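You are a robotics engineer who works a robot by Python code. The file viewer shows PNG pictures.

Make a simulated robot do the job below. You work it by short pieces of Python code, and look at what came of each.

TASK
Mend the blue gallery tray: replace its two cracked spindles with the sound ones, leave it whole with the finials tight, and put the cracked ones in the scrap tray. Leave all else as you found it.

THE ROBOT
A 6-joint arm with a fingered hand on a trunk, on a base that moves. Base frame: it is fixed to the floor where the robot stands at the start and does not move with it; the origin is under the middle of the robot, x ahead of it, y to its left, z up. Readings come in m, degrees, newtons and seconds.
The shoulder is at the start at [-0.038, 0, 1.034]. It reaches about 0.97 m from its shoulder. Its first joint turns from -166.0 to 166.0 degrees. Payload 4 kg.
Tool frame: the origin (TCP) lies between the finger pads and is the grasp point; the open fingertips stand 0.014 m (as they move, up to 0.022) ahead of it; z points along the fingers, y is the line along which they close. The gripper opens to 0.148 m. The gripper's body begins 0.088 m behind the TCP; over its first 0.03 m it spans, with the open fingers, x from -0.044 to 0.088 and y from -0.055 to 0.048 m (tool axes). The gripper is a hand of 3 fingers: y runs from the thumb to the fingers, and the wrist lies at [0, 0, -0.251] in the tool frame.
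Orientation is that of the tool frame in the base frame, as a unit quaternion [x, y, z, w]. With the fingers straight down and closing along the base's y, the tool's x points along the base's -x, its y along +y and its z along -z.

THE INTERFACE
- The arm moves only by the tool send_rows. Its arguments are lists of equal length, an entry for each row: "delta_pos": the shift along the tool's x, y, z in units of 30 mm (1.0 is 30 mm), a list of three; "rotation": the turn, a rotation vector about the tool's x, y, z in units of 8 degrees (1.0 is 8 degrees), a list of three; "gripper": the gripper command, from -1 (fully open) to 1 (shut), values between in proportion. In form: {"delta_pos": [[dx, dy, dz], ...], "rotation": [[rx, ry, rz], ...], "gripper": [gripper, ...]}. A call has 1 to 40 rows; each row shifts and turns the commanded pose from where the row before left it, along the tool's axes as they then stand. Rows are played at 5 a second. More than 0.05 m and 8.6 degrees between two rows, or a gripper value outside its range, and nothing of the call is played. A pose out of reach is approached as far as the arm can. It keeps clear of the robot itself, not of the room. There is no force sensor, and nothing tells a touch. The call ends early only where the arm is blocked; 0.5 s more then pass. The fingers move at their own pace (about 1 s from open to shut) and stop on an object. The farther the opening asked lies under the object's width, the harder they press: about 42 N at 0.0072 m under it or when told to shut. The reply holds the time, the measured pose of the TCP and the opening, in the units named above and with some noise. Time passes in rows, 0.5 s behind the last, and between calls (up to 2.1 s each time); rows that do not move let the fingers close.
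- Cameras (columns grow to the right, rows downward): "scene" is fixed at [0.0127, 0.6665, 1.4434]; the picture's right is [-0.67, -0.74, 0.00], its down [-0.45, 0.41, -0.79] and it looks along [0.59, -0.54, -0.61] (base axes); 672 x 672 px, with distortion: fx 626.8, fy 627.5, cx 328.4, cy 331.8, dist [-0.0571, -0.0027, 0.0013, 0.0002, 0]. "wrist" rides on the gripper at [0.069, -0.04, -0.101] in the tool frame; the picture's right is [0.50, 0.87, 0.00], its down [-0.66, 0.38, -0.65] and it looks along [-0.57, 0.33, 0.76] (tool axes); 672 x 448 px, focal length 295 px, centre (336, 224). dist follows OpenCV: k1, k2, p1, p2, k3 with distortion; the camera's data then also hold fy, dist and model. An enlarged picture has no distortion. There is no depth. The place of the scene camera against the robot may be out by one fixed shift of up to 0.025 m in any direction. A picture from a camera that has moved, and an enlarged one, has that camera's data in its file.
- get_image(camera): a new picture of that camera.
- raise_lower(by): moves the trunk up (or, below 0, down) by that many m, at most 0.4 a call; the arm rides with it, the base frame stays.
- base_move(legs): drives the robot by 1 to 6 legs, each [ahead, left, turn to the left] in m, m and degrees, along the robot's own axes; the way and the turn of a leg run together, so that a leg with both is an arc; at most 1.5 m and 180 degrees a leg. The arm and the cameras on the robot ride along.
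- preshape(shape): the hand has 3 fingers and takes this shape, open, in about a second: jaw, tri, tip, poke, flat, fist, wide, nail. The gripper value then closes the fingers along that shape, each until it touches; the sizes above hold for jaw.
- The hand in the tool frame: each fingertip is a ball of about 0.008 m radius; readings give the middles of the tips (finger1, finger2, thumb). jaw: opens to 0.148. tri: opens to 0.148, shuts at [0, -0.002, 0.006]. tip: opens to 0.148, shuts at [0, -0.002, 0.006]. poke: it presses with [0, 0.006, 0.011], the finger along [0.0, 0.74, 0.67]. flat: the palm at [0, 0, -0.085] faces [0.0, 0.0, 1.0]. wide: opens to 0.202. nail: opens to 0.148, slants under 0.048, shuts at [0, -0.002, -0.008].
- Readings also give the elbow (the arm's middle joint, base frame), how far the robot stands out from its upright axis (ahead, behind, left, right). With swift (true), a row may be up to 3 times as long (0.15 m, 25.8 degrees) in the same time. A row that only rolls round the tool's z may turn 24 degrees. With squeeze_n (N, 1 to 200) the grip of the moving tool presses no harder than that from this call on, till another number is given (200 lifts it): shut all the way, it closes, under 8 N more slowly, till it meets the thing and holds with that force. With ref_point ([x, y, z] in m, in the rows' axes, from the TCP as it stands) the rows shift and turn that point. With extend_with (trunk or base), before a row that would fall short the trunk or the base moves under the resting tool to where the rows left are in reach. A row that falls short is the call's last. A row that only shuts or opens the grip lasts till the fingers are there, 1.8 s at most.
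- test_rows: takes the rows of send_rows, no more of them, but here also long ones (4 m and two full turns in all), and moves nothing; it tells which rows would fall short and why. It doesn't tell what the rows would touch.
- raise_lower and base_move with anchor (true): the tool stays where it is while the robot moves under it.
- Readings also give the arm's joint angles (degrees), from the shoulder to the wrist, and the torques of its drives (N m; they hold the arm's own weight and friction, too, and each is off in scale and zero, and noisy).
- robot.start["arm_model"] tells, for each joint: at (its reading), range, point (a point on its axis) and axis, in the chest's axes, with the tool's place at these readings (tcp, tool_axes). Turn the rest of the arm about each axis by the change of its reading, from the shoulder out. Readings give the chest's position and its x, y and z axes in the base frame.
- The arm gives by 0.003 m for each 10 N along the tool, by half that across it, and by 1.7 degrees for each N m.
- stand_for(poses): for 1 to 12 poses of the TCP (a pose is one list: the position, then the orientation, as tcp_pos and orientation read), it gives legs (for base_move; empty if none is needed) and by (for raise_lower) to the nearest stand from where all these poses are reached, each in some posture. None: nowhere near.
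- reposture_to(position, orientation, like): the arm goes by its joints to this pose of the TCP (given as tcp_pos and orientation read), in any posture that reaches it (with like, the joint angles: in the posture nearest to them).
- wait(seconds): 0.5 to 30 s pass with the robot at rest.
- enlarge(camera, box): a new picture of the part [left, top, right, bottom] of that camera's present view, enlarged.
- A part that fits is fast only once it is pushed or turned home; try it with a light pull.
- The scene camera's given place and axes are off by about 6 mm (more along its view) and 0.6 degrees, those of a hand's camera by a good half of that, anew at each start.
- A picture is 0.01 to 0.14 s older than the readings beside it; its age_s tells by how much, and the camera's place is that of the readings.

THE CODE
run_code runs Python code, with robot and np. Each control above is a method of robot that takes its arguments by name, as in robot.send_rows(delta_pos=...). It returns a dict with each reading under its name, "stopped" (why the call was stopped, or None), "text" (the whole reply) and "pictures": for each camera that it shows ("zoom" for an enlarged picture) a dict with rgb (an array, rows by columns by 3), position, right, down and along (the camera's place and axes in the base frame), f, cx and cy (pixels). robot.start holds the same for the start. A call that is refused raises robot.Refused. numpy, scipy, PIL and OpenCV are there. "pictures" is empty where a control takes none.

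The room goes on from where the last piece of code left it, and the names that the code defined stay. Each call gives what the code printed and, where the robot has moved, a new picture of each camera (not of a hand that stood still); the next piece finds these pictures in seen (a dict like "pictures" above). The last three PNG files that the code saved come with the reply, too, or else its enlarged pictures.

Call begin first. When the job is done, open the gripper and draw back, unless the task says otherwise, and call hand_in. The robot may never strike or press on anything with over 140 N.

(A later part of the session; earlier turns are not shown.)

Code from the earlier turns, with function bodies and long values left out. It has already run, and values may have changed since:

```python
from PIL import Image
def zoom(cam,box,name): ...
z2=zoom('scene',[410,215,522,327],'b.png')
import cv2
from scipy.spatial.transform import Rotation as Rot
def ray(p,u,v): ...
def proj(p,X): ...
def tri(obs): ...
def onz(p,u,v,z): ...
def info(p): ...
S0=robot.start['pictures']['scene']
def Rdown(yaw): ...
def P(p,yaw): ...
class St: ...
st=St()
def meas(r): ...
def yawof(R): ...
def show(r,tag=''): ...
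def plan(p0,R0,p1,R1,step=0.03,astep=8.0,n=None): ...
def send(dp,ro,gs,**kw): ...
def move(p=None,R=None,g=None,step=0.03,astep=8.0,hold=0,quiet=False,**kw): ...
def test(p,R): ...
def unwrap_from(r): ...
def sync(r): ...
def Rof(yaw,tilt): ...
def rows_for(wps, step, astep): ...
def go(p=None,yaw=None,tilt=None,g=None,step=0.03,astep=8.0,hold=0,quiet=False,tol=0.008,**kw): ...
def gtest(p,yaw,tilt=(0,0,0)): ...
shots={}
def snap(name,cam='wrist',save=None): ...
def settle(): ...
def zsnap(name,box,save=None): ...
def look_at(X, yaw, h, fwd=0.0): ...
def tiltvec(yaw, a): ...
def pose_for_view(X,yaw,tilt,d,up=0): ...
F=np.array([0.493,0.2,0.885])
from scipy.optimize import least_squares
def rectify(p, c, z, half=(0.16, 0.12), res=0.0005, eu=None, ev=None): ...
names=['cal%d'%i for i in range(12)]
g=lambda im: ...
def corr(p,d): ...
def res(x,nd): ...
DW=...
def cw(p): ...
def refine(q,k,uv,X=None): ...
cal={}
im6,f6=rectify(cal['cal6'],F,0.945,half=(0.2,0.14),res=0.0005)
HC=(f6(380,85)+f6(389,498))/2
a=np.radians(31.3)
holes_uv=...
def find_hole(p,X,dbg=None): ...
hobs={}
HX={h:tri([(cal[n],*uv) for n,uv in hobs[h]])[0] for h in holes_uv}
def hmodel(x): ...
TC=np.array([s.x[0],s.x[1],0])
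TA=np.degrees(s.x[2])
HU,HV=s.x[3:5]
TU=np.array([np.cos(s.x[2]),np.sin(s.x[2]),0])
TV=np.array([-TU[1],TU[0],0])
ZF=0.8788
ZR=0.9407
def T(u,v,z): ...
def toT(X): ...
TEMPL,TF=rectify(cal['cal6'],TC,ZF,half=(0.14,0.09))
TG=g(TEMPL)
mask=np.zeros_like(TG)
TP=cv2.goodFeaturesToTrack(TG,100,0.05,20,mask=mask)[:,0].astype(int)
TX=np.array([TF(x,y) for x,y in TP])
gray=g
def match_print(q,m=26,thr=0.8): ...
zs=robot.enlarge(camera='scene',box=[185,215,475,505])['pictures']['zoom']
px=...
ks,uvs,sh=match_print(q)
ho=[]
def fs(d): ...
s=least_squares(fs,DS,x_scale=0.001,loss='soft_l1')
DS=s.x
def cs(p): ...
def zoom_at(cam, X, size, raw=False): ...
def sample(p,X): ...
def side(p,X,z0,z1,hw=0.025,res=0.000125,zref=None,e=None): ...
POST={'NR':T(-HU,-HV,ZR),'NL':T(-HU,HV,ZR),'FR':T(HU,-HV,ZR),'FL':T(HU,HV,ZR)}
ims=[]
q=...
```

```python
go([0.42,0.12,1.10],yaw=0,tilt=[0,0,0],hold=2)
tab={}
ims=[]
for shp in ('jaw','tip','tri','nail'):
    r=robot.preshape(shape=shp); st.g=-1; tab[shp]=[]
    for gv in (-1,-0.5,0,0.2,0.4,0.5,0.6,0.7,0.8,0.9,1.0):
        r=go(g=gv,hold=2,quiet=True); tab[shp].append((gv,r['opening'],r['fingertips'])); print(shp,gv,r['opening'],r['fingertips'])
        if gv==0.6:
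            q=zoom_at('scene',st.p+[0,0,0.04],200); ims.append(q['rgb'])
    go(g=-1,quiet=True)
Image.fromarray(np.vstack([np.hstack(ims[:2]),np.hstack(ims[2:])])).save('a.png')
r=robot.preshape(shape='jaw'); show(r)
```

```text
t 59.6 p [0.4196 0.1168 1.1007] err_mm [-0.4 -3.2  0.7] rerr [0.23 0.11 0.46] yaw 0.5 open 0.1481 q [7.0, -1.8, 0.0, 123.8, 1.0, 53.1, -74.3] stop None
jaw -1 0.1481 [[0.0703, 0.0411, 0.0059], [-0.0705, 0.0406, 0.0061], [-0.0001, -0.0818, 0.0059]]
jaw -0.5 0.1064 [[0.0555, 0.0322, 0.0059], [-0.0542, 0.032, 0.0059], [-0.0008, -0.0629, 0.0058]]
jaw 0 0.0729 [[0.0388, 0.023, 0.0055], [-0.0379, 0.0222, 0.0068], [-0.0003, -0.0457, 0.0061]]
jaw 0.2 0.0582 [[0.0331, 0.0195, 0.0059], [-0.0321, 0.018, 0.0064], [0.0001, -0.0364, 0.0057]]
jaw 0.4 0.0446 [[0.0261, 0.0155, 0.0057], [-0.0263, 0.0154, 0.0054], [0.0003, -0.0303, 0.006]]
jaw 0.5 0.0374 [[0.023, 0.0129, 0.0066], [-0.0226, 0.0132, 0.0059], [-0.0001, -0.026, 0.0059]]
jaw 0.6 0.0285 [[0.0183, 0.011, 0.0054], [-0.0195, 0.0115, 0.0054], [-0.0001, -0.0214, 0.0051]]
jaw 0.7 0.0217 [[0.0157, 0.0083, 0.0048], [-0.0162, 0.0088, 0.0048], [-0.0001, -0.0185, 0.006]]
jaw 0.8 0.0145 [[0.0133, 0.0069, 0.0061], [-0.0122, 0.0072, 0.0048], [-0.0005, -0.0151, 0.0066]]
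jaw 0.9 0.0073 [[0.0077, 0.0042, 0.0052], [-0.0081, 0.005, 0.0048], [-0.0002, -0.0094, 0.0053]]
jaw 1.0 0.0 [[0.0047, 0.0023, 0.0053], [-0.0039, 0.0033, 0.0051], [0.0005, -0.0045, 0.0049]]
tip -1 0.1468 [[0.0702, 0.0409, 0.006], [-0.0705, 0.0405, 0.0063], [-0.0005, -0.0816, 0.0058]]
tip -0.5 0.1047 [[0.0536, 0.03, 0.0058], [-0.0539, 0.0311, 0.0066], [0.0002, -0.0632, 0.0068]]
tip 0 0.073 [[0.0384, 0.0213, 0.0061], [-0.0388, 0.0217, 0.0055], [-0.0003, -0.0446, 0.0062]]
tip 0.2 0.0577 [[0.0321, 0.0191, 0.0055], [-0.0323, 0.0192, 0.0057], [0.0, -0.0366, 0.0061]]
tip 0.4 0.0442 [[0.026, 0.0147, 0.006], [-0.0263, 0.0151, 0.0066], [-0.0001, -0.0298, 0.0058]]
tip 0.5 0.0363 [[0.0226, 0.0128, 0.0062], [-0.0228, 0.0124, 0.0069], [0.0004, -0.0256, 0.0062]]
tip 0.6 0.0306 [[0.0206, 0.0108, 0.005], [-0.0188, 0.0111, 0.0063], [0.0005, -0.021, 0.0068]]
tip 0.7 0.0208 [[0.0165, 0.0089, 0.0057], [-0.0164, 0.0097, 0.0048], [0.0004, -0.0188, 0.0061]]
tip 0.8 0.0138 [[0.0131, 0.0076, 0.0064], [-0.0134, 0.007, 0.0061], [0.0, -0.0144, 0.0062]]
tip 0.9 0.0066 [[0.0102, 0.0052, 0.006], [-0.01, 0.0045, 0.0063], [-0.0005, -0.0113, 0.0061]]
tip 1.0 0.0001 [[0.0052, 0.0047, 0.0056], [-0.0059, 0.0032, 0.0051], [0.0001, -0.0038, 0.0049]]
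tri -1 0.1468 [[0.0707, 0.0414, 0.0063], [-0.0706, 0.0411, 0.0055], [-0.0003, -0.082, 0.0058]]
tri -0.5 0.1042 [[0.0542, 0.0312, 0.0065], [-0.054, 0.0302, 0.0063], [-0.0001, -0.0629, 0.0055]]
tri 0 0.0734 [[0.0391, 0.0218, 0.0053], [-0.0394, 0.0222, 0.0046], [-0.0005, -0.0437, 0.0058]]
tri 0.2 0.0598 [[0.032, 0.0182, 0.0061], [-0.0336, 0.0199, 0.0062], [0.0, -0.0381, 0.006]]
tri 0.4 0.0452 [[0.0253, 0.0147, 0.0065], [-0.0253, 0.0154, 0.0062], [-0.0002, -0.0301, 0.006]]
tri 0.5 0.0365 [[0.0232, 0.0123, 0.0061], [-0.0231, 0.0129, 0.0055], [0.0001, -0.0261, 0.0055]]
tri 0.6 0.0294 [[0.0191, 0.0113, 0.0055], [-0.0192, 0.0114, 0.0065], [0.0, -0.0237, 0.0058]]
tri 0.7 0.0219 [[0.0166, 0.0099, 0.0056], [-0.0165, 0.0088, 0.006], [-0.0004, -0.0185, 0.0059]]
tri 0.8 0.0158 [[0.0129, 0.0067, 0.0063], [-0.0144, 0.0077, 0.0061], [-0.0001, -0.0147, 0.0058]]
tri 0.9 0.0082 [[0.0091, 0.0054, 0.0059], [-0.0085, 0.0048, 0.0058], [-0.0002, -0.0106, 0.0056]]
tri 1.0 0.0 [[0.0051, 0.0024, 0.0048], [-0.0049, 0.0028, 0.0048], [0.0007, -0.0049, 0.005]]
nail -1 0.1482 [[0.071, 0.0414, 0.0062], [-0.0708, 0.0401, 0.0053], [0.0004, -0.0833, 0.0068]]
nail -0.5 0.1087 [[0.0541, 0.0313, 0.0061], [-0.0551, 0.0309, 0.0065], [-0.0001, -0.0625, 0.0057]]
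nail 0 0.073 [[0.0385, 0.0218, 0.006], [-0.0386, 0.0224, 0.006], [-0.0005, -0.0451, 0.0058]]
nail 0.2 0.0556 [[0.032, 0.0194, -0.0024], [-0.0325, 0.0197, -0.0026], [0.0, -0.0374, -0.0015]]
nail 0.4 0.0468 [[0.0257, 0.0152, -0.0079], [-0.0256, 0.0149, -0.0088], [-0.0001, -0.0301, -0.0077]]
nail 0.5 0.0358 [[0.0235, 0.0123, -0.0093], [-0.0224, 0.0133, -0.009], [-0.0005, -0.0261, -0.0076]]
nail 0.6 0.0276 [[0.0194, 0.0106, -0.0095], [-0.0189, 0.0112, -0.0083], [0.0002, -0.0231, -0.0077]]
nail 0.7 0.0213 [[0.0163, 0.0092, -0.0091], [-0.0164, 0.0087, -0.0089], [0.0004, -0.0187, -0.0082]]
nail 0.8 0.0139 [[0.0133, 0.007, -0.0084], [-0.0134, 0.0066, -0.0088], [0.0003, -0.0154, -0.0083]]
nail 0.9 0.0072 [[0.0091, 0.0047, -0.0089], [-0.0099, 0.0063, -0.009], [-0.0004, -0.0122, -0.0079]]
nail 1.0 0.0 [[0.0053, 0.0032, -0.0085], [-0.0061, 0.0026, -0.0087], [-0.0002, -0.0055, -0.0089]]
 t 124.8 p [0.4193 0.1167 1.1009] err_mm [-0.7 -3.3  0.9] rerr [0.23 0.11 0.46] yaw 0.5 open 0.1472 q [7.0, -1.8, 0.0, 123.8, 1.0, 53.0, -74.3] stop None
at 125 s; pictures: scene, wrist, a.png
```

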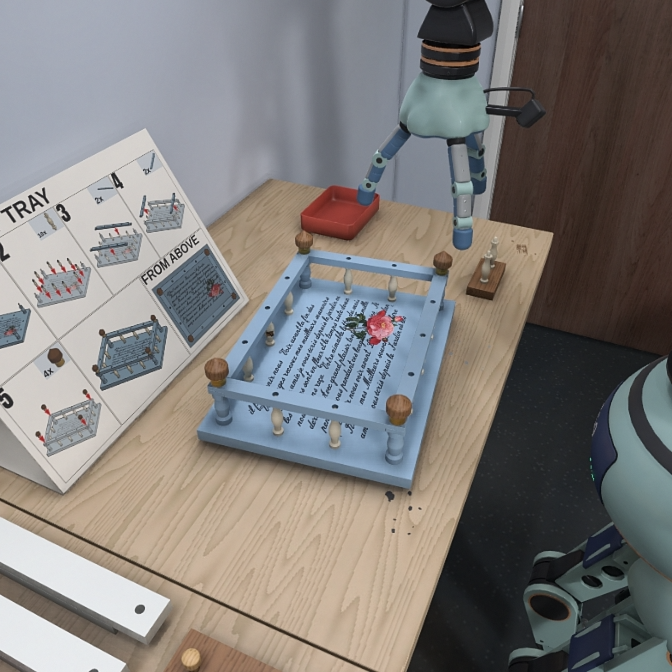

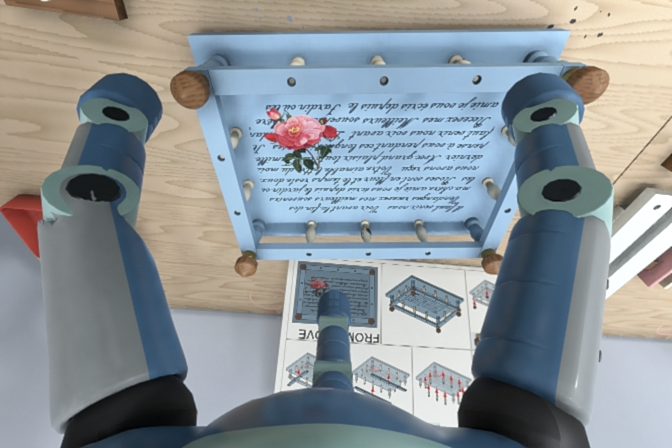

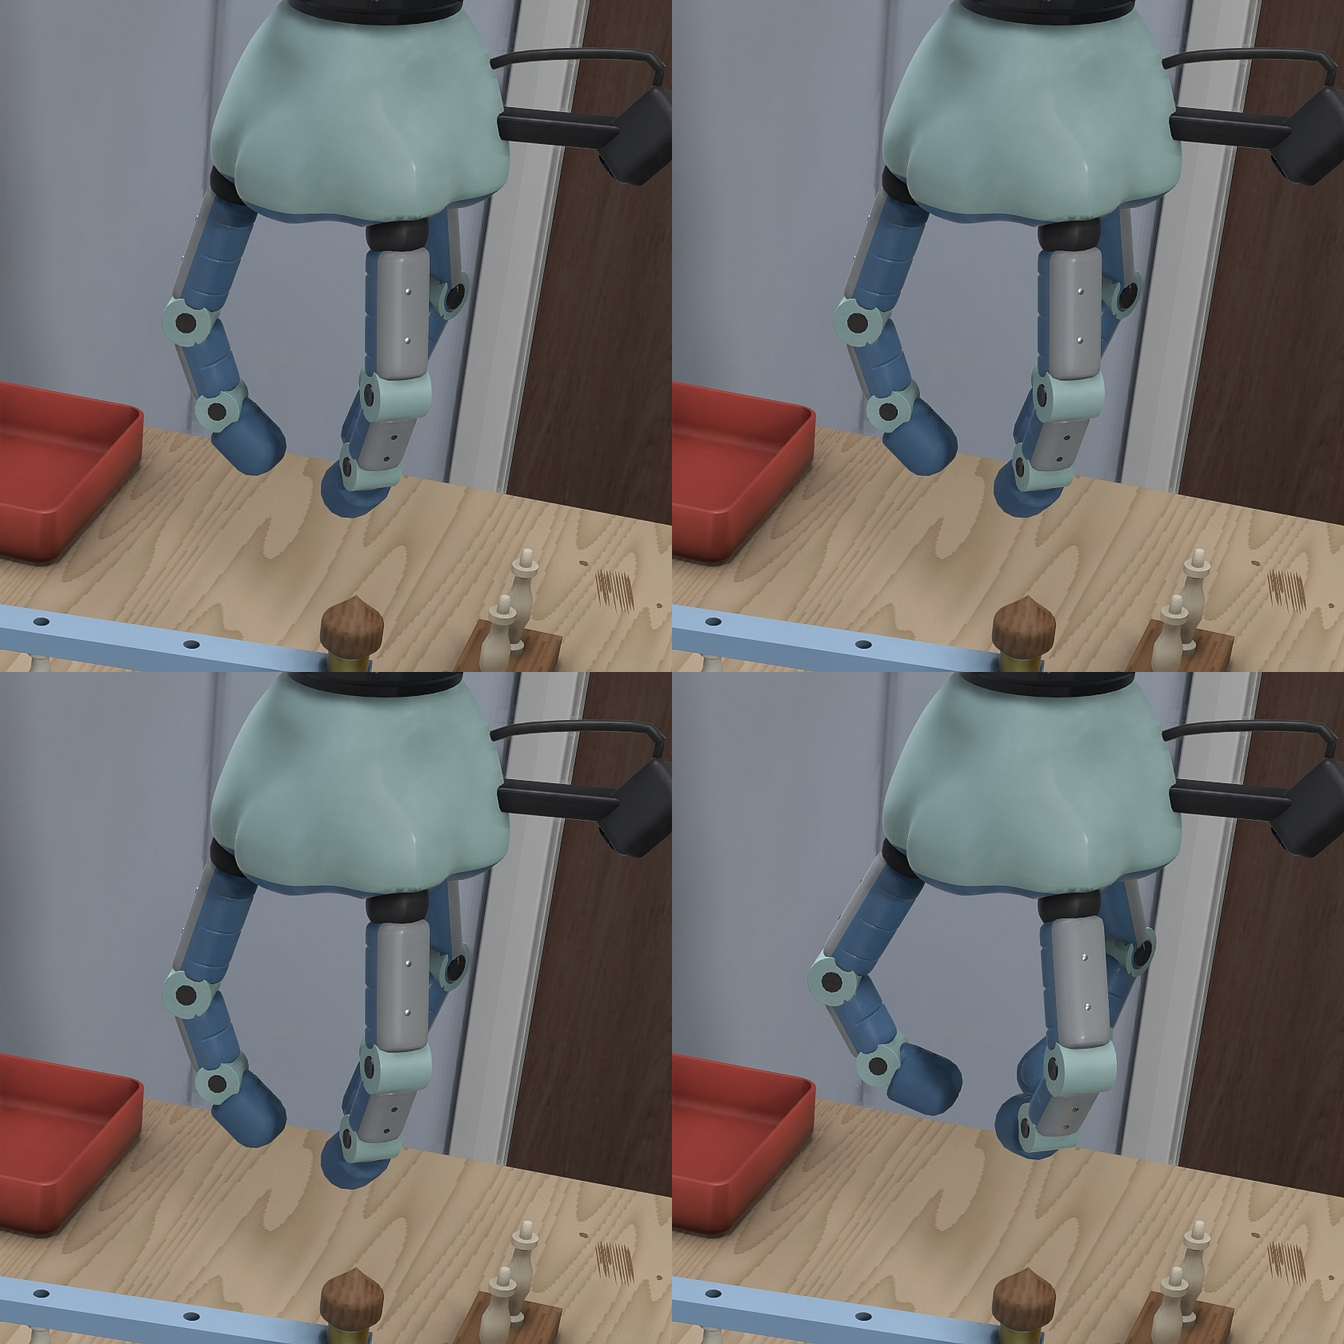

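```python
# nominal camera mount in tool frame (for a finer tool orientation from picture data)
def camR(p):
    M=np.stack([p['right'],p['down'],p['along']],1); U,_,Vt=np.linalg.svd(M); return Rot.from_matrix(U@Vt)
Rs=[];ts=[]
for n in names:
    p=shots[n]; pt,Rt=p['tcp']; Rs.append((Rt.inv()*camR(p)).as_quat()); ts.append(Rt.inv().apply(p['position']-pt))
RM=Rot.from_quat(Rs).mean(); TM=np.mean(ts,0); print(RM.as_matrix(),TM,np.std(ts,0))
def tool_from_cam_true(q):
    # q: true camera pose -> tool pose
    Rc=camR(q)*Rot.from_rotvec(DW[3:6]).inv(); pc=q['position']-Rc.apply(DW[:3])
    Rt=Rc*RM.inv(); return pc-Rt.apply(TM),Rt
def nudge(dp=(0,0,0),drv=(0,0,0),hold=1,**kw):
    # world-frame shift of the commanded pose that is not booked in st.p / st.R
    d=(st.R.inv().apply(np.array(dp,float))/0.03).tolist(); o=(st.R.inv().apply(np.array(drv,float))/8).tolist()
    r=robot.send_rows(delta_pos=[d]+[[0,0,0]]*hold,rotation=[o]+[[0,0,0]]*hold,gripper=[float(st.g)]*(hold+1),**kw); st.last=r
    if r['stopped']: print('STOPPED',r['stopped']); sync(r); raise RuntimeError('stopped')
    return r
def err(r=None):
    p,R=meas(st.last if r is None else r); return p-st.p,(R*st.R.inv()).as_rotvec(degrees=True)
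def servo(n=4,tp=0.0003,tr=0.17,quiet=False,axes=(1,1,1)):
    for i in range(n):
        e,a=err(); e=e*np.array(axes)
        if np.abs(e).max()<tp and np.abs(a).max()<tr: break
        nudge(-e*np.where(abs(e)>tp/2,1,0),-a*np.where(abs(a)>tr,1,0),hold=2)
        if not quiet: e,a=err(); print('  servo',np.round(e*1000,2),np.round(a,2))
    return st.last
def az(p): return np.degrees(np.arctan2(p[1]-0.012,p[0]-0.08))
P0=POST['NR']
go(P0+[0,0,0.10],yaw=-240,g=0.25,hold=2); servo()
go(P0+[0,0,0.06],hold=2); servo()
```

```text
[[ 0.4998 -0.6556 -0.5661]
 [ 0.8662  0.3785  0.3263]
 [ 0.0004 -0.6534  0.757 ]] [ 0.069  -0.0394 -0.1011] [0.0009 0.0006 0.0009]
 t 131.4 p [0.475  0.0147 1.0384] err_mm [ 1.3 -1.4 -2.3] rerr [-0.04  0.16  0.25] yaw 120.3 open 0.0556 q [24.0, 9.4, 0.0, 121.7, 3.0, 44.4, 147.4] stop None
  servo [-2.08  0.57  1.5 ] [-0.04  0.16  0.25]
  servo [ 0.12 -0.53  1.1 ] [ 0.06  0.1  -0.26]
  servo [ 0.62 -0.23 -0.6 ] [ 0.06  0.1  -0.26]
  servo [ 2.02 -0.73 -1.  ] [0.02 0.26 0.25]
 t 135.2 p [0.4748 0.0169 1.0005] err_mm [ 1.1  0.8 -0.2] rerr [-0.03  0.41  0.25] yaw 120.3 open 0.0558 q [23.5, 13.7, 0.0, 123.8, 3.3, 38.1, 147.4] stop None
  servo [-1.68  0.47 -0.2 ] [-0.13 -0.45  0.25]
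  servo [-0.38 -0.03 -0.2 ] [-0.03  0.41 -0.26]
  servo [ 1.92 -1.03  0.2 ] [ 0.04 -0.16  0.16]
  servo [ 0.62 -0.23  0.6 ] [-0.11 -0.2   0.16]
at 138 s; pictures: scene, wrist
```

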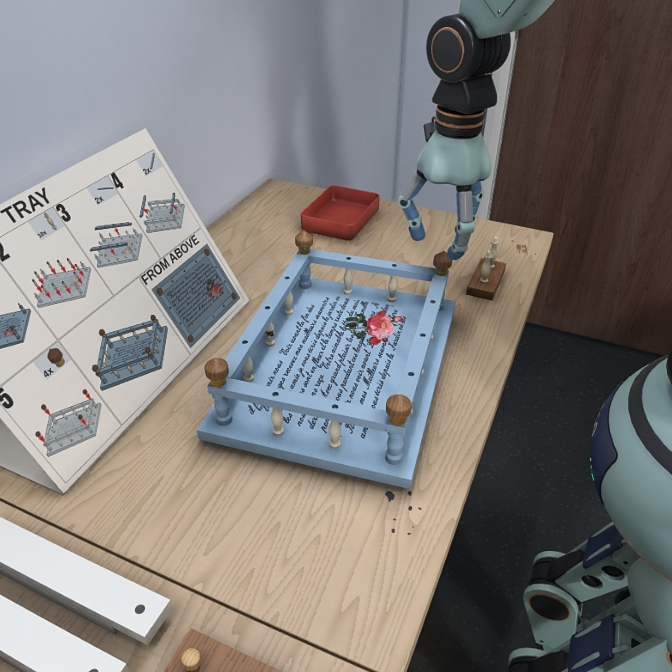

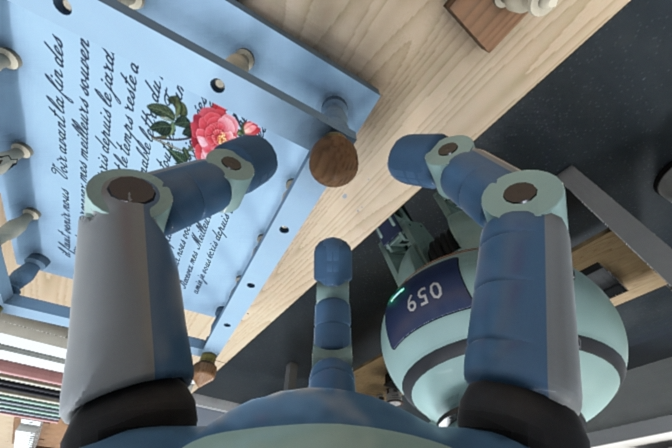

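```python
def truepose(prior=0.002,verbose=False):
    p=robot.get_image(camera='wrist')['pictures']['wrist']; q=cw(p)
    ks,uvs,sh=match_print(q,m=14)
    if len(ks)<8: return None
    def f(d):
        qq=corr(q,d); qq['cx']=q['cx'];qq['cy']=q['cy']
        return np.r_[(proj(qq,TX[ks])-uvs).ravel()/0.1,d[:3]/prior,d[3:]/0.005]
    s=least_squares(f,np.zeros(6),loss='soft_l1',f_scale=1,x_scale=0.001)
    qq=corr(q,s.x); qq['cx']=q['cx'];qq['cy']=q['cy']
    return tool_from_cam_true(qq),tool_from_cam_true(q),len(ks),qq
def cmp(tag=''):
    (pt,Rt),(pc,Rc),n,_=truepose(); e,a=err()
    f=lambda R: np.round((R*st.R.inv()).as_rotvec(degrees=True),2)
    print(tag,'read',np.round(e*1000,1),np.round(a,2),'cam',np.round((pc-st.p)*1000,1),f(Rc),'true',np.round((pt-st.p)*1000,1),f(Rt),n)
go(P0+[0,0,0.09],quiet=True); go(yaw=-290+60,quiet=True)
go(T(-0.03,-0.09,1.01),yaw=60,hold=2,quiet=True)
cmp(); cmp()
for d in [(0.5,0,0),(0.5,0,0),(0.5,0,0),(-0.5,0,0),(-0.5,0,0),(-0.5,0,0),(0,.5,0),(0,.5,0),(0,-.5,0),(0,-.5,0),(0,0,-1),(0,0,-1),(0,0,1),(0,0,1),(0,0,0)]:
    go(st.p+np.array(d)/1000,hold=1,quiet=True); cmp(str(d))
```

```text
read [-0.9  0.2 -0.8] [ 0.27 -0.24  0.41] cam [ 0.6  0.3 -0.9] [ 0.35 -0.29  0.26] true [ 0.8  1.4 -0.9] [ 0.13 -0.08  0.34] 76
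 read [-0.9  0.2 -0.8] [ 0.27 -0.24  0.41] cam [ 0.6  0.3 -0.9] [ 0.35 -0.29  0.26] true [ 0.8  1.4 -0.9] [ 0.12 -0.08  0.34] 76
(0.5, 0, 0) read [-1.1  0.2 -0.9] [ 0.27 -0.24  0.16] cam [ 0.4  0.5 -1. ] [ 0.36 -0.29  0.13] true [ 0.6  1.4 -0.9] [ 0.14 -0.1   0.2 ] 76
(0.5, 0, 0) read [-0.9  0.3 -0.4] [ 0.27 -0.24  0.16] cam [-0.1  1.7 -0.4] [ 0.36 -0.22  0.1 ] true [ 0.8  2.3 -0.6] [ 0.06 -0.08  0.16] 77
(0.5, 0, 0) read [-1.5  0.3 -0.5] [ 0.27 -0.24  0.16] cam [-0.6  1.6 -0.5] [ 0.37 -0.22  0.1 ] true [ 0.3  2.2 -0.7] [ 0.09 -0.09  0.18] 77
(-0.5, 0, 0) read [-1.   0.3 -0.5] [ 0.27 -0.24  0.16] cam [-0.1  1.6 -0.5] [ 0.37 -0.22  0.1 ] true [ 0.8  2.2 -0.7] [ 0.07 -0.08  0.17] 77
(-0.5, 0, 0) read [-1.5  0.6 -1.9] [ 0.27 -0.24  0.16] cam [-0.3  1.2 -1.5] [ 0.37 -0.16  0.22] true [ 0.5  1.4 -1.8] [ 0.11 -0.12  0.17] 75
(-0.5, 0, 0) read [ 0.9  0.5 -1.5] [ 0.27 -0.24  0.16] cam [-0.5  0.2 -1.1] [ 0.37 -0.11  0.18] true [ 0.9  1.3 -0.7] [ 0.08 -0.11  0.16] 76
(0, 0.5, 0) read [-1.6 -0.  -1.7] [ 0.27 -0.24  0.16] cam [-1.   0.5 -0.6] [ 0.3  -0.2   0.18] true [ 0.3  1.5 -0.8] [ 0.08 -0.08  0.14] 76
(0, 0.5, 0) read [-1.5 -0.5 -1.7] [ 0.27 -0.24  0.16] cam [-1.1 -0.1 -0.6] [ 0.31 -0.2   0.19] true [ 0.2  1.  -0.8] [ 0.11 -0.12  0.17] 76
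(0, -0.5, 0) read [-1.5 -0.  -1.7] [ 0.27 -0.24  0.16] cam [-1.1  0.4 -0.6] [ 0.31 -0.2   0.19] true [ 0.2  1.5 -0.8] [ 0.1  -0.12  0.16] 76
(0, -0.5, 0) read [ 0.9 -0.3 -1.1] [ 0.27 -0.24  0.16] cam [-0.1  0.5 -1. ] [ 0.32 -0.21  0.07] true [ 1.1  1.3 -0.7] [ 0.11 -0.08  0.18] 76
(0, 0, -1) read [-1.8  1.3  0. ] [ 0.27 -0.24  0.16] cam [ 1.2  0.3 -1.4] [ 0.25 -0.2   0.14] true [ 0.6  1.7 -1.1] [ 0.1  -0.13  0.16] 75
(0, 0, -1) read [ 0.4  0.2 -2.2] [ 0.27 -0.24  0.16] cam [-0.7  1.1 -0.7] [ 0.32 -0.27  0.  ] true [ 0.8  1.6 -1.1] [ 0.08 -0.11  0.16] 75
(0, 0, 1) read [-0.3 -0.3 -0.3] [ 0.27 -0.24  0.16] cam [ 1.   0.3 -1.1] [ 0.4  -0.2   0.15] true [ 0.8  1.5 -1.2] [ 0.13 -0.11  0.17] 75
(0, 0, 1) read [-1.5 -0.6 -1. ] [ 0.27 -0.24  0.16] cam [ 0.2 -0.8 -1.3] [ 0.31 -0.21  0.06] true [ 0.8  1.6 -1. ] [ 0.07 -0.08  0.17] 75
(0, 0, 0) read [-1.4 -0.6 -1. ] [ 0.27 -0.24  0.16] cam [ 0.2 -0.7 -1.4] [ 0.31 -0.21  0.06] true [ 0.8  1.5 -1. ] [ 0.07 -0.09  0.17] 75
at 155 s; pictures: scene, wrist
```

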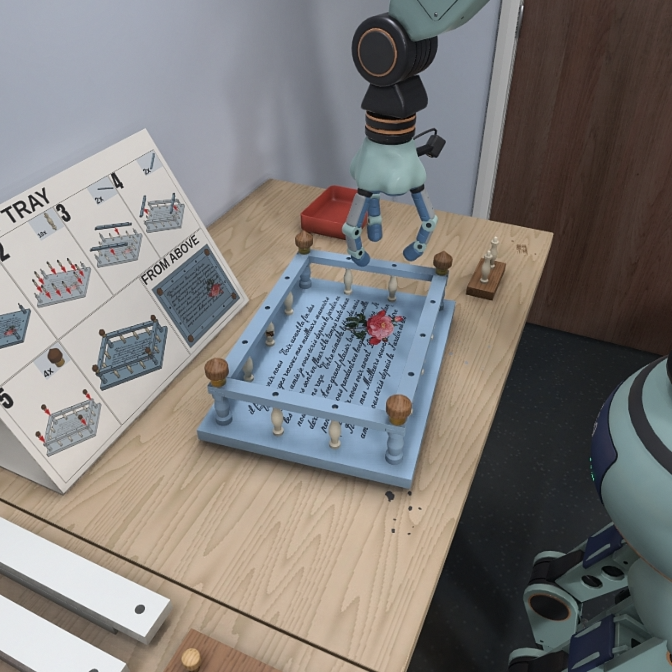

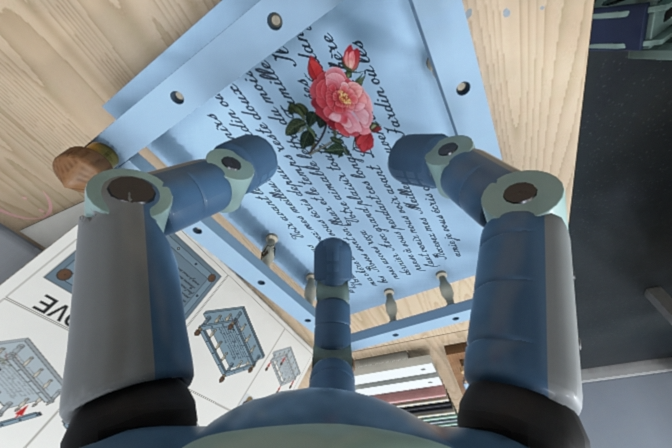

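```python
import time; t0=time.time()
nudge(-np.array([0.7,1.5,-1.0])/1000,-np.array([0.1,-0.1,0.17]))
data=[]
def rec():
    p=robot.get_image(camera='wrist')['pictures']['wrist']; q=cw(p)
    ks,uvs,sh=match_print(q,m=14)
    data.append(dict(p=st.p.copy(),R=st.R,pic=p,ks=ks,uvs=uvs,read=meas(st.last),yaw=st.yaw))
rng=np.random.default_rng(0)
for i,y in enumerate([70,30,-10,-50,-90,-130,-170,-210,-200,-160,-120,-80,-40,0,40,80]):
    a=[0,18,0,-12][i%4] if i<8 else [0,0,25,0][i%4]
    t=tiltvec(y,a); 
    X=T(rng.uniform(-0.02,0.03),rng.uniform(-0.05,0.05),ZF)
    p=pose_for_view(X,y,t,0.27 if a<=0 else 0.29,0.33); p[2]=max(p[2],1.015)
    go(p,yaw=y,tilt=t,g=-1,hold=3,quiet=True); rec(); print(y,a,p,len(data[-1]['ks']))
print(time.time()-t0)
```

```text
70 0 [0.5091 0.1671 1.0272] 94
30 18 [0.5036 0.1722 1.0472] 100
-10 0 [0.457  0.2419 1.0272] 97
-50 -12 [0.4292 0.2474 1.019 ] 98
-90 0 [0.4548 0.2654 1.0272] 100
-130 18 [0.5229 0.1507 1.0472] 82
-170 0 [0.545  0.1911 1.0272] 94
-210 -12 [0.5679 0.1847 1.019 ] 100
-200 0 [0.524  0.2235 1.0272] 99
-160 0 [0.498  0.2128 1.0272] 93
-120 25 [0.4867 0.12   1.0433] 72
-80 0 [0.4718 0.2417 1.0272] 88
-40 0 [0.475  0.2038 1.0272] 92
0 0 [0.463  0.2488 1.0272] 91
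40 25 [0.5017 0.2638 1.0433] 96
80 0 [0.5091 0.1796 1.0272] 87
28.777864933013916
at 184 s; pictures: scene, wrist
```

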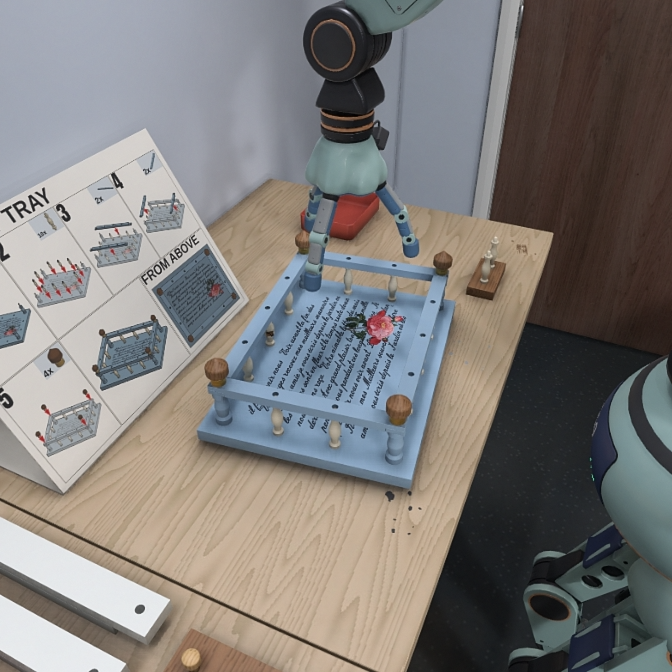

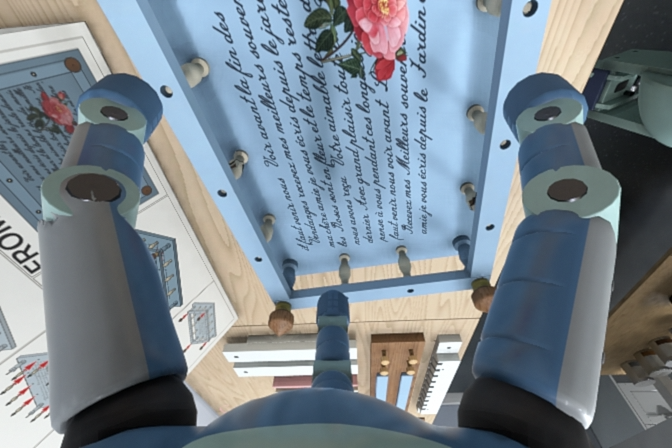

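```python
def setcam(p,pos,R):
    q=dict(p); M=R.as_matrix(); q['position']=np.array(pos); q['right'],q['down'],q['along']=M[:,0],M[:,1],M[:,2]
    q['cx']=p['cx']-0.5; q['cy']=p['cy']-0.5; return q
def pnp(q,X,uv,prior=0.01):
    def mk(d):
        qq=corr(q,d); qq['cx']=q['cx'];qq['cy']=q['cy']; return qq
    s=least_squares(lambda d: np.r_[(proj(mk(d),X)-uv).ravel()/0.1,d[:3]/prior,d[3:]/(prior*3)],np.zeros(6),loss='soft_l1',f_scale=1,x_scale=0.001)
    return mk(s.x),np.median(abs(s.fun))*0.1
for d in data:
    q,e=pnp(cw(d['pic']),TX[d['ks']],d['uvs']); d['cam']=q; d['e']=e
print([round(d['e'],3) for d in data])
CC=np.array([0.483,0.204,0.95])
def fitres(x):
    Dr=Rot.from_rotvec(x[3:6]); Rm=RM*Rot.from_rotvec(x[9:12]); tm=TM+x[6:9]; out=[]
    for d in data:
        pt=CC+Dr.apply(d['p']-CC)*(1+x[12])+x[:3]; Rt=Dr*d['R']
        Rc=camR(d['cam']); Rtt=Rc*Rm.inv(); ptt=d['cam']['position']-Rtt.apply(tm)
        out.append(np.r_[(ptt-pt)*1000/0.3,(Rtt*Rt.inv()).as_rotvec(degrees=True)/0.07])
    return np.concatenate(out)
s=least_squares(fitres,np.zeros(13),x_scale=0.001); x=s.x
print('D',x[:3]*1000,np.degrees(x[3:6]),'HE',x[6:9]*1000,np.degrees(x[9:12]),'scale',x[12])
print(np.round(s.fun.reshape(-1,6)*[.3,.3,.3,.07,.07,.07],2))
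print('sd',np.sqrt(np.diag(np.linalg.inv(s.jac.T@s.jac)))*1000)
print('old HE',RM.apply(DW[:3])*1000,np.degrees(DW[3:]))
print('read-cmd mean',np.mean([d['read'][0]-d['p'] for d in data],0)*1000,np.mean([(d['read'][1]*d['R'].inv()).as_rotvec(degrees=True) for d in data],0))
```

```text
[np.float64(0.052), np.float64(0.042), np.float64(0.042), np.float64(0.044), np.float64(0.031), np.float64(0.04), np.float64(0.047), np.float64(0.035), np.float64(0.05), np.float64(0.049), np.float64(0.038), np.float64(0.045), np.float64(0.058), np.float64(0.044), np.float64(0.025), np.float64(0.06)]
D [-0.2464 -1.5678 -0.2962] [-0.0987 -0.1387 -0.118 ] HE [ 0.7626  0.4287 -4.1288] [-0.3039  0.1537 -0.185 ] scale -0.0075514104362061005
[[ 0.17  1.26  0.09 -0.05  0.12  0.31]
 [ 0.74  0.06  0.49 -0.01 -0.02  0.01]
 [ 0.31 -0.28  0.68  0.11 -0.06  0.04]
 [ 0.29  0.38  0.49  0.26 -0.01  0.14]
 [ 0.04 -0.01  0.15 -0.26 -0.06  0.01]
 [ 0.83  0.14  1.29  0.15  0.06 -0.04]
 [ 0.68  0.3   0.22 -0.16  0.22 -0.07]
 [-0.79  0.02 -0.63 -0.09 -0.03 -0.08]
 [-0.4  -0.7  -0.11  0.15 -0.05  0.01]
 [ 0.6   0.06 -0.65  0.   -0.03 -0.3 ]
 [-0.44 -0.22 -0.89  0.26 -0.19  0.08]
 [-0.73 -0.82 -0.7  -0.27  0.06 -0.07]
 [-1.63  0.23  0.1   0.05  0.03  0.22]
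 [-0.01  0.57  0.25 -0.19  0.01  0.09]
 [ 0.4  -0.1  -0.35  0.11  0.01 -0.1 ]
 [-0.05 -0.9  -0.43 -0.08 -0.17 -0.25]]
sd [0.0838 0.0805 0.4767 0.3034 0.3046 1.1016 0.1201 0.1278 0.605  0.3077 0.7219 0.9145 2.3039]
old HE [ 2.3937  0.2235 -3.1763] [-0.5519  0.0434 -0.3525]
read-cmd mean [-0.7111 -1.5888 -0.7144] [-0.1616 -0.209  -0.2261]
at 184 s; pictures: none, as the robot has not moved
```

```python
for (u,v,z,y) in [(-0.05,-0.2,1.06,70),(0.02,-0.22,1.12,60),(-0.17,0.0,1.16,0),(-0.05,0.22,1.06,-80),(0.03,0.24,1.12,-100),(0.15,0.05,1.08,-170),(0.14,-0.12,1.06,-215),(0.0,0.0,1.2,-200),(0.0,0.0,1.0,-200),(0.1,0.12,1.06,-140),(-0.15,0.12,1.06,-40),(-0.15,-0.1,1.06,30)]:
    go(T(u,v,z),yaw=y,tilt=[0,0,0],hold=3,quiet=True); rec(); d=data[-1]
    d['cam'],d['e']=pnp(cw(d['pic']),TX[d['ks']],d['uvs']); print(len(d['ks']),round(d['e'],3),end='; ')
def allres(x,detail=False):
    # print world -> true world: shift x[0:3], rot x[3:6], scale x[6]; hand-eye x[7:13]; command offset x[13:19]
    A=Rot.from_rotvec(x[3:6]); Rm=RM*Rot.from_rotvec(x[10:13]); tm=TM+x[7:10]; Dr=Rot.from_rotvec(x[16:19]); out=[]
    for d in data+olddata:
        pc=CC+A.apply(d['cam']['position']-CC)*(1+x[6])+x[:3]; Rc=A*camR(d['cam'])
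        Rt=Rc*Rm.inv(); pt=pc-Rt.apply(tm)
        Rn=camR(d['pic'])*RM.inv()
        row=[(pc-Rt.apply(tm-TM)-d['pic']['position'])*1000/0.5,(Rt*Rn.inv()).as_rotvec(degrees=True)/0.07,(pt-d['read'][0])*1000/0.7,(Rt*d['read'][1].inv()).as_rotvec(degrees=True)/0.12]
        if 'p' in d: row+=[(pt-(CC+Dr.apply(d['p']-CC)+x[13:16]))*1000/0.6,(Rt*(Dr*d['R']).inv()).as_rotvec(degrees=True)/0.15]
        else: row+=[np.zeros(6)]
        out.append(np.concatenate(row))
    return np.array(out) if detail else np.concatenate(out)
olddata=[]
for n in names:
    q=cw(shots[n]); ks,uvs,sh=match_print(q,m=14); c,e=pnp(q,TX[ks],uvs); olddata.append(dict(cam=c,pic=shots[n],read=shots[n]['tcp']))
s=least_squares(allres,np.zeros(19),x_scale=0.001,loss='soft_l1',f_scale=1.5); x=s.x
print('\nworld',x[:3]*1000,np.degrees(x[3:6]),'scale',x[6],'HE',x[7:10]*1000,np.degrees(x[10:13]),'cmd',x[13:16]*1000,np.degrees(x[16:19]))
print('sd',np.sqrt(np.diag(np.linalg.inv(s.jac.T@s.jac)))*1000)
print(np.sqrt((allres(x,True)[:len(data)]**2).mean(0)))
```

```text
91 0.044; 97 0.038; 100 0.045; 86 0.034; 94 0.042; 92 0.037; 100 0.038; 71 0.039; 81 0.049; 100 0.045; 100 0.035; 99 0.039; 
world [-0.1148 -0.0788 -1.0128] [-0.0458 -0.0539 -0.2607] scale -0.004165701785417316 HE [ 0.6244  1.1322 -2.0125] [-0.3099 -0.0227 -0.0881] cmd [-0.4601 -1.6135 -0.4726] [-0.1261 -0.1599 -0.2609]
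sd [0.0887 0.0842 0.4201 0.1877 0.2008 0.6257 0.8391 0.1464 0.124  0.506  0.1954 0.4198 0.5151 0.1793 0.1773 0.1627 0.6006 0.5832 0.584 ]
[1.6158 1.5469 1.3885 1.0963 1.2053 0.8034 0.8387 0.9868 1.0087 0.5988 0.9247 0.649  1.3286 1.3034 1.0796 1.0253 0.8934 1.1716]
at 212 s; pictures: scene, wrist
```

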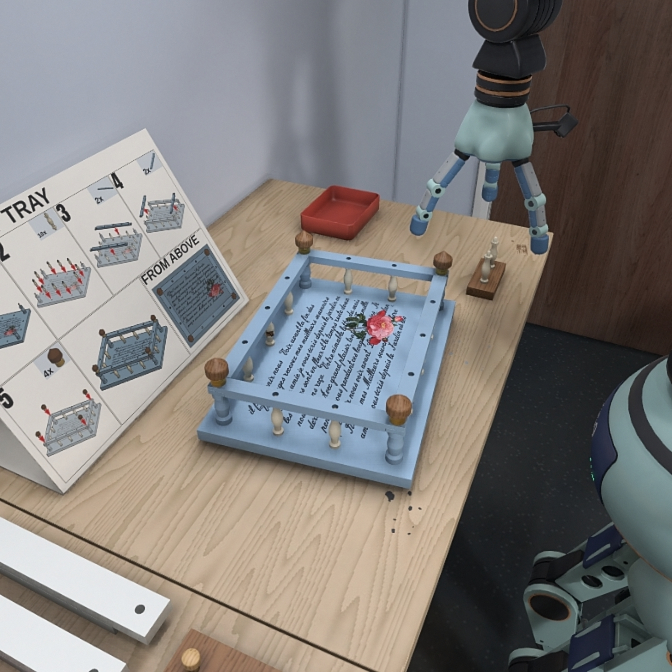

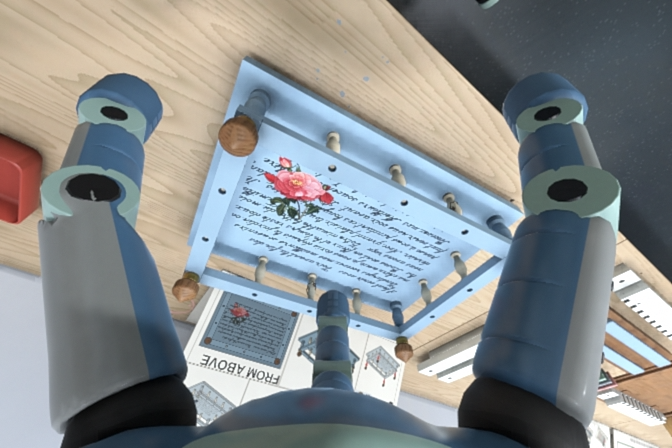

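```python
XF_=x.copy(); sc=1-0.0045
A=Rot.from_rotvec([0,0,x[5]])
def old2new(X): return CC+A.apply(np.array(X)-CC)*sc+x[:3]
RMT=RM*Rot.from_rotvec(x[10:13]); TMT=TM+x[7:10]      # true mount
Dr=Rot.from_rotvec(x[16:19]); st.p=CC+Dr.apply(st.p-CC)+x[13:16]; st.R=Dr*st.R
y=yawof(st.R); st.yaw=y+360*np.round((st.yaw-y)/360); st.tilt=(st.R*Rdown(st.yaw).inv()).as_rotvec(degrees=True)
TXL=np.array([toT(X)[:2] for X in TX])*sc
qs=cs(S0); SC_POS=old2new(qs['position']); SC_R=A*camR(qs)
c=old2new(T(0,0,ZF)); ZF=c[2]; ZR=ZF+0.0617; HU,HV=0.105,0.155
class Tr: pass
tr=Tr(); tr.c=np.array([c[0],c[1],0]); tr.a=TA+np.degrees(x[5]); tr0=(tr.c.copy(),tr.a)
def axes_():
    a=np.radians(tr.a); return np.array([np.cos(a),np.sin(a),0]),np.array([-np.sin(a),np.cos(a),0])
def T(u,v,z):
    U,V=axes_(); return tr.c+u*U+v*V+np.array([0,0,z])
def toT(X):
    U,V=axes_(); X=np.array(X); return np.array([(X-tr.c)@U,(X-tr.c)@V,X[2]])
def cs(p): return setcam(p,SC_POS,SC_R)
def cam_from_tool(p,pt,Rt): return setcam(p,pt+Rt.apply(TMT),Rt*RMT)
def tool_from_cam(q):
    Rt=camR(q)*RMT.inv(); return q['position']-Rt.apply(TMT),Rt
def cw(p):   # from the picture's own (noisy) data
    Rt=camR(p)*RM.inv(); return cam_from_tool(p,p['position']-Rt.apply(TM),Rt)
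def cwc(p): return cam_from_tool(p,st.p,st.R)   # from the commanded pose
def printX():
    U,V=axes_(); return tr.c+TXL[:,:1]*U+TXL[:,1:]*V+np.array([0,0,ZF])
def match_print(q,m=14,thr=0.8):
    U,V=axes_()
    im,f=rectify(q,tr.c,ZF,half=(0.14*sc+1e-7,0.09*sc+1e-7),res=0.0005*sc,eu=U,ev=V); G=gray(im); ks=[];uvs=[];Xs=[]
    for k,(x,y) in enumerate(TP):
        Tm=TG[y-18:y+19,x-18:x+19]
        if y-18-m<0 or x-18-m<0 or y+19+m>G.shape[0] or x+19+m>G.shape[1]: continue
        M=cv2.matchTemplate(G[y-18-m:y+19+m,x-18-m:x+19+m],Tm,cv2.TM_CCOEFF_NORMED)
        j,i=np.unravel_index(M.argmax(),M.shape)
        if M[j,i]<thr or not(0<i<2*m and 0<j<2*m): continue
        di=0.5*(M[j,i-1]-M[j,i+1])/(M[j,i-1]-2*M[j,i]+M[j,i+1]); dj=0.5*(M[j-1,i]-M[j+1,i])/(M[j-1,i]-2*M[j,i]+M[j+1,i])
        X=f(x+i-m+di,y+j-m+dj); ks.append(k); uvs.append(proj(q,X)[0]); Xs.append(X)
    return np.array(ks,int),np.array(uvs),np.array(Xs)
def track(update=True,m=14,quiet=False):
    q=cs(robot.enlarge(camera='scene',box=[225,255,435,465])['pictures']['zoom'])
    ks,uvs,Xs=match_print(q,m=m,thr=0.75)
    if len(ks)<8: print('track: too few',len(ks)); return None
    def f(z):
        a=z[2]; U=np.array([np.cos(a),np.sin(a)]);V=np.array([-U[1],U[0]])
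        return ((z[:2]+TXL[ks,:1]*U+TXL[ks,1:]*V-Xs[:,:2])*1000).ravel()
    s=least_squares(f,[tr.c[0],tr.c[1],np.radians(tr.a)],loss='soft_l1',f_scale=0.2,x_scale=0.001)
    if not quiet: print('tray: n',len(ks),'since last',np.round((s.x[:2]-tr.c[:2])*1000,2),round(np.degrees(s.x[2])-tr.a,3),'total',np.round((s.x[:2]-tr0[0][:2])*1000,2),round(np.degrees(s.x[2])-tr0[1],3),'res',round(np.median(abs(s.fun)),3))
    if update: tr.c=np.array([s.x[0],s.x[1],0]); tr.a=np.degrees(s.x[2])
    return s.x
def wloc(quiet=False):
    # wrist camera located by the print; returns camera, tool error against the command
    p=robot.get_image(camera='wrist')['pictures']['wrist']; q=cwc(p)
    ks,uvs,_=match_print(q)
    if len(ks)<8:
        if not quiet: print('wloc: too few',len(ks))
        return q,None,None
    q,e=pnp(q,printX()[ks],uvs,prior=0.0015); pt,Rt=tool_from_cam(q)
    ep,ea=pt-st.p,(Rt*st.R.inv()).as_rotvec(degrees=True)
    if not quiet: print('wloc n',len(ks),'err mm',np.round(ep*1000,2),'deg',np.round(ea,2),'res',round(e,3))
    return q,ep,ea
def post(n): return T(HU*(1 if n[0]=='F' else -1),HV*(1 if n[1]=='L' else -1),ZR)
print(tr.c,tr.a,ZF,ZR); track(update=False); wloc()
P0=post('NR')
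go(P0+[0,0,0.10],yaw=-240,tilt=[0,0,0],g=0.25,hold=2)
go(P0+[0,0,0.055],hold=2); wloc();
```

```text
[0.4829 0.2038 0.    ] 31.01271770627471 0.8781076148402036 0.9398076148402036
tray: n 86 since last [0.05 0.09] 0.004 total [0.05 0.09] 0.004 res 0.065
wloc n 99 err mm [-0.35 -0.14  0.72] deg [ 0.1   0.05 -0.07] res 0.045
 t 218.9 p [0.4726 0.0174 1.0398] err_mm [-0.2  0.5 -0. ] rerr [-0.06 -0.1  -0.16] yaw 119.8 open 0.0547 q [23.7, 8.9, 0.0, 122.5, 3.0, 43.7, 148.1] stop None
 t 220.0 p [0.4738 0.0192 0.9939] err_mm [ 1.   2.3 -0.9] rerr [ 0.   -0.   -0.16] yaw 119.8 open 0.0547 q [23.3, 14.4, 0.0, 124.3, 3.3, 36.7, 147.8] stop None
wloc n 36 err mm [ 1.34  1.39 -0.76] deg [-0.09  0.1  -0.05] res 0.058
at 220 s; pictures: scene, wrist, 250_zoom.png
```

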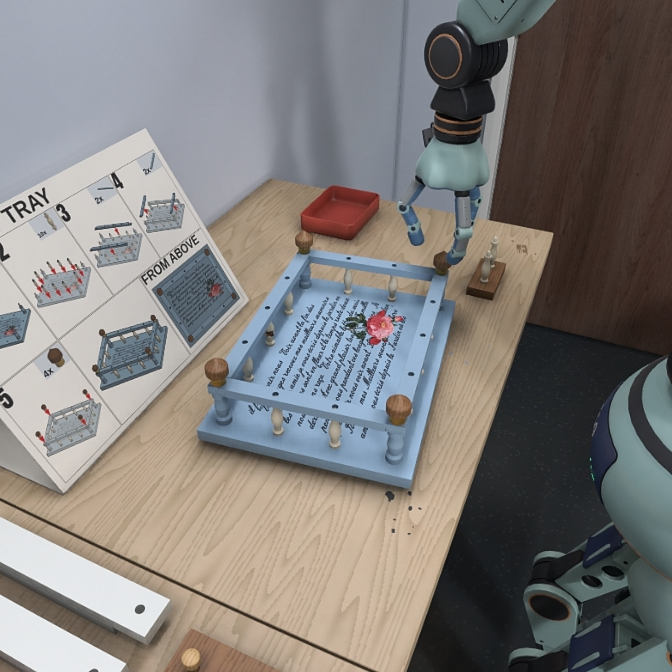

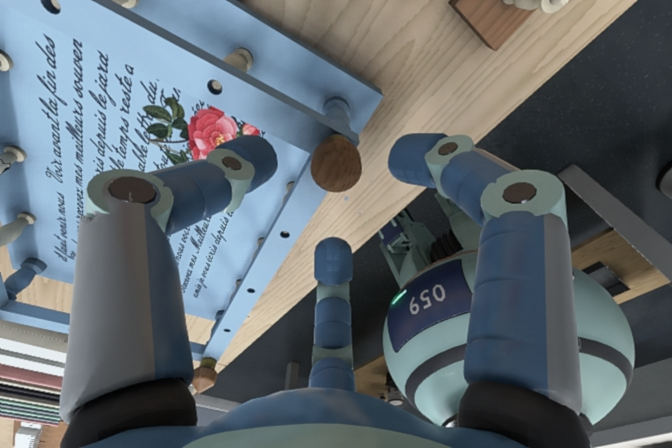

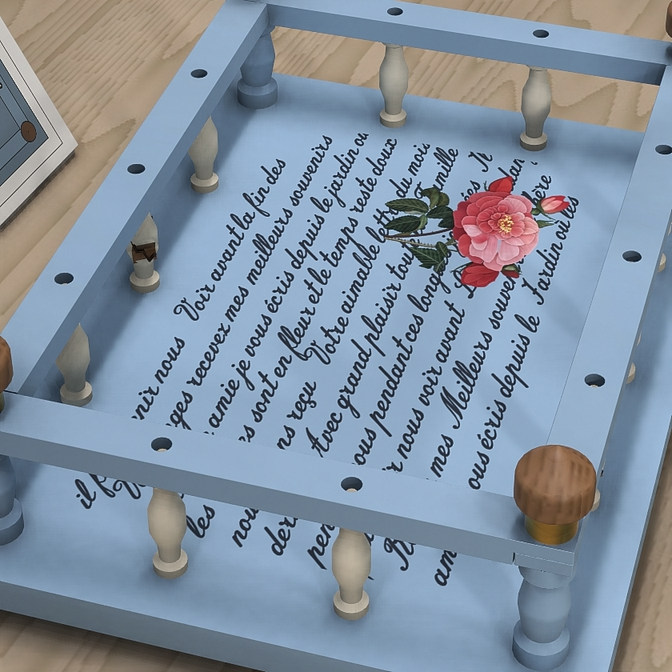

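```python
def align(target,n=4,tol=0.0003,quiet=False,w=(1,1,1)):
    target=np.array(target,float)
    for i in range(n+1):
        q,ep,ea=wloc(quiet=True)
        if ep is None: print('align: no print'); return None
        e=(st.p+ep-target)*np.array(w)
        if not quiet: print('  align',np.round(e*1000,2),'cmd-target',np.round((st.p-target)*1000,2),'rot',np.round(ea,2))
        if np.abs(e).max()<tol or i==n: return e
        go(st.p-e,hold=1,quiet=True)
GZ=0.025
go(P0+[0,0,GZ],step=0.01,hold=2)
align(P0+[0,0,GZ])
q=zoom_at('scene',P0+[0,0,0.02],112); Image.fromarray(q['rgb']).save('a.png')
r=go(g=1,hold=3,squeeze_n=30); print(r['fingertips'],r['joint torques'])
wloc(); track()
q=zoom_at('scene',P0+[0,0,0.02],112); Image.fromarray(q['rgb']).save('b.png')
```

```text
t 221.1 p [0.4724 0.0162 0.9646] err_mm [-0.4 -0.7 -0.2] rerr [ 0.    0.   -0.16] yaw 119.8 open 0.0547 q [23.3, 18.0, 0.0, 125.5, 3.8, 31.9, 147.3] stop None
  align [ 0.    0.32 -0.59] cmd-target [0. 0. 0.] rot [-0.04  0.03 -0.1 ]
  align [-0.04  0.32 -0.25] cmd-target [-0.   -0.32  0.59] rot [-0.06  0.   -0.09]
  align [-0.64 -0.64  1.21] cmd-target [ 0.04 -0.63  0.84] rot [-0.08  0.03 -0.08]
  align [-0.1  -0.36 -0.79] cmd-target [ 0.68  0.01 -0.37] rot [-0.03 -0.01 -0.13]
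  align [-0.   -0.53 -0.4 ] cmd-target [0.77 0.37 0.42] rot [-0.08  0.01 -0.11]
 t 225.5 p [0.4733 0.0159 0.9637] err_mm [-0.2 -1.4 -1.5] rerr [ 0.    0.   -0.16] yaw 119.8 open 0.0219 q [23.4, 18.0, 0.0, 125.5, 3.8, 31.8, 147.2] stop None
[[0.015, 0.0086, 0.006], [-0.016, 0.0105, 0.0051], [0.0, -0.0178, 0.0049]] [0.99, -14.43, -0.03, -3.61, -0.03, 0.3, 0.0]
wloc n 56 err mm [-0.19 -0.6  -0.3 ] deg [-0.15  0.08 -0.11] res 0.051
tray: n 86 since last [0.05 0.09] 0.004 total [0.05 0.09] 0.004 res 0.065
at 226 s; pictures: scene, wrist, a.png, b.png
```

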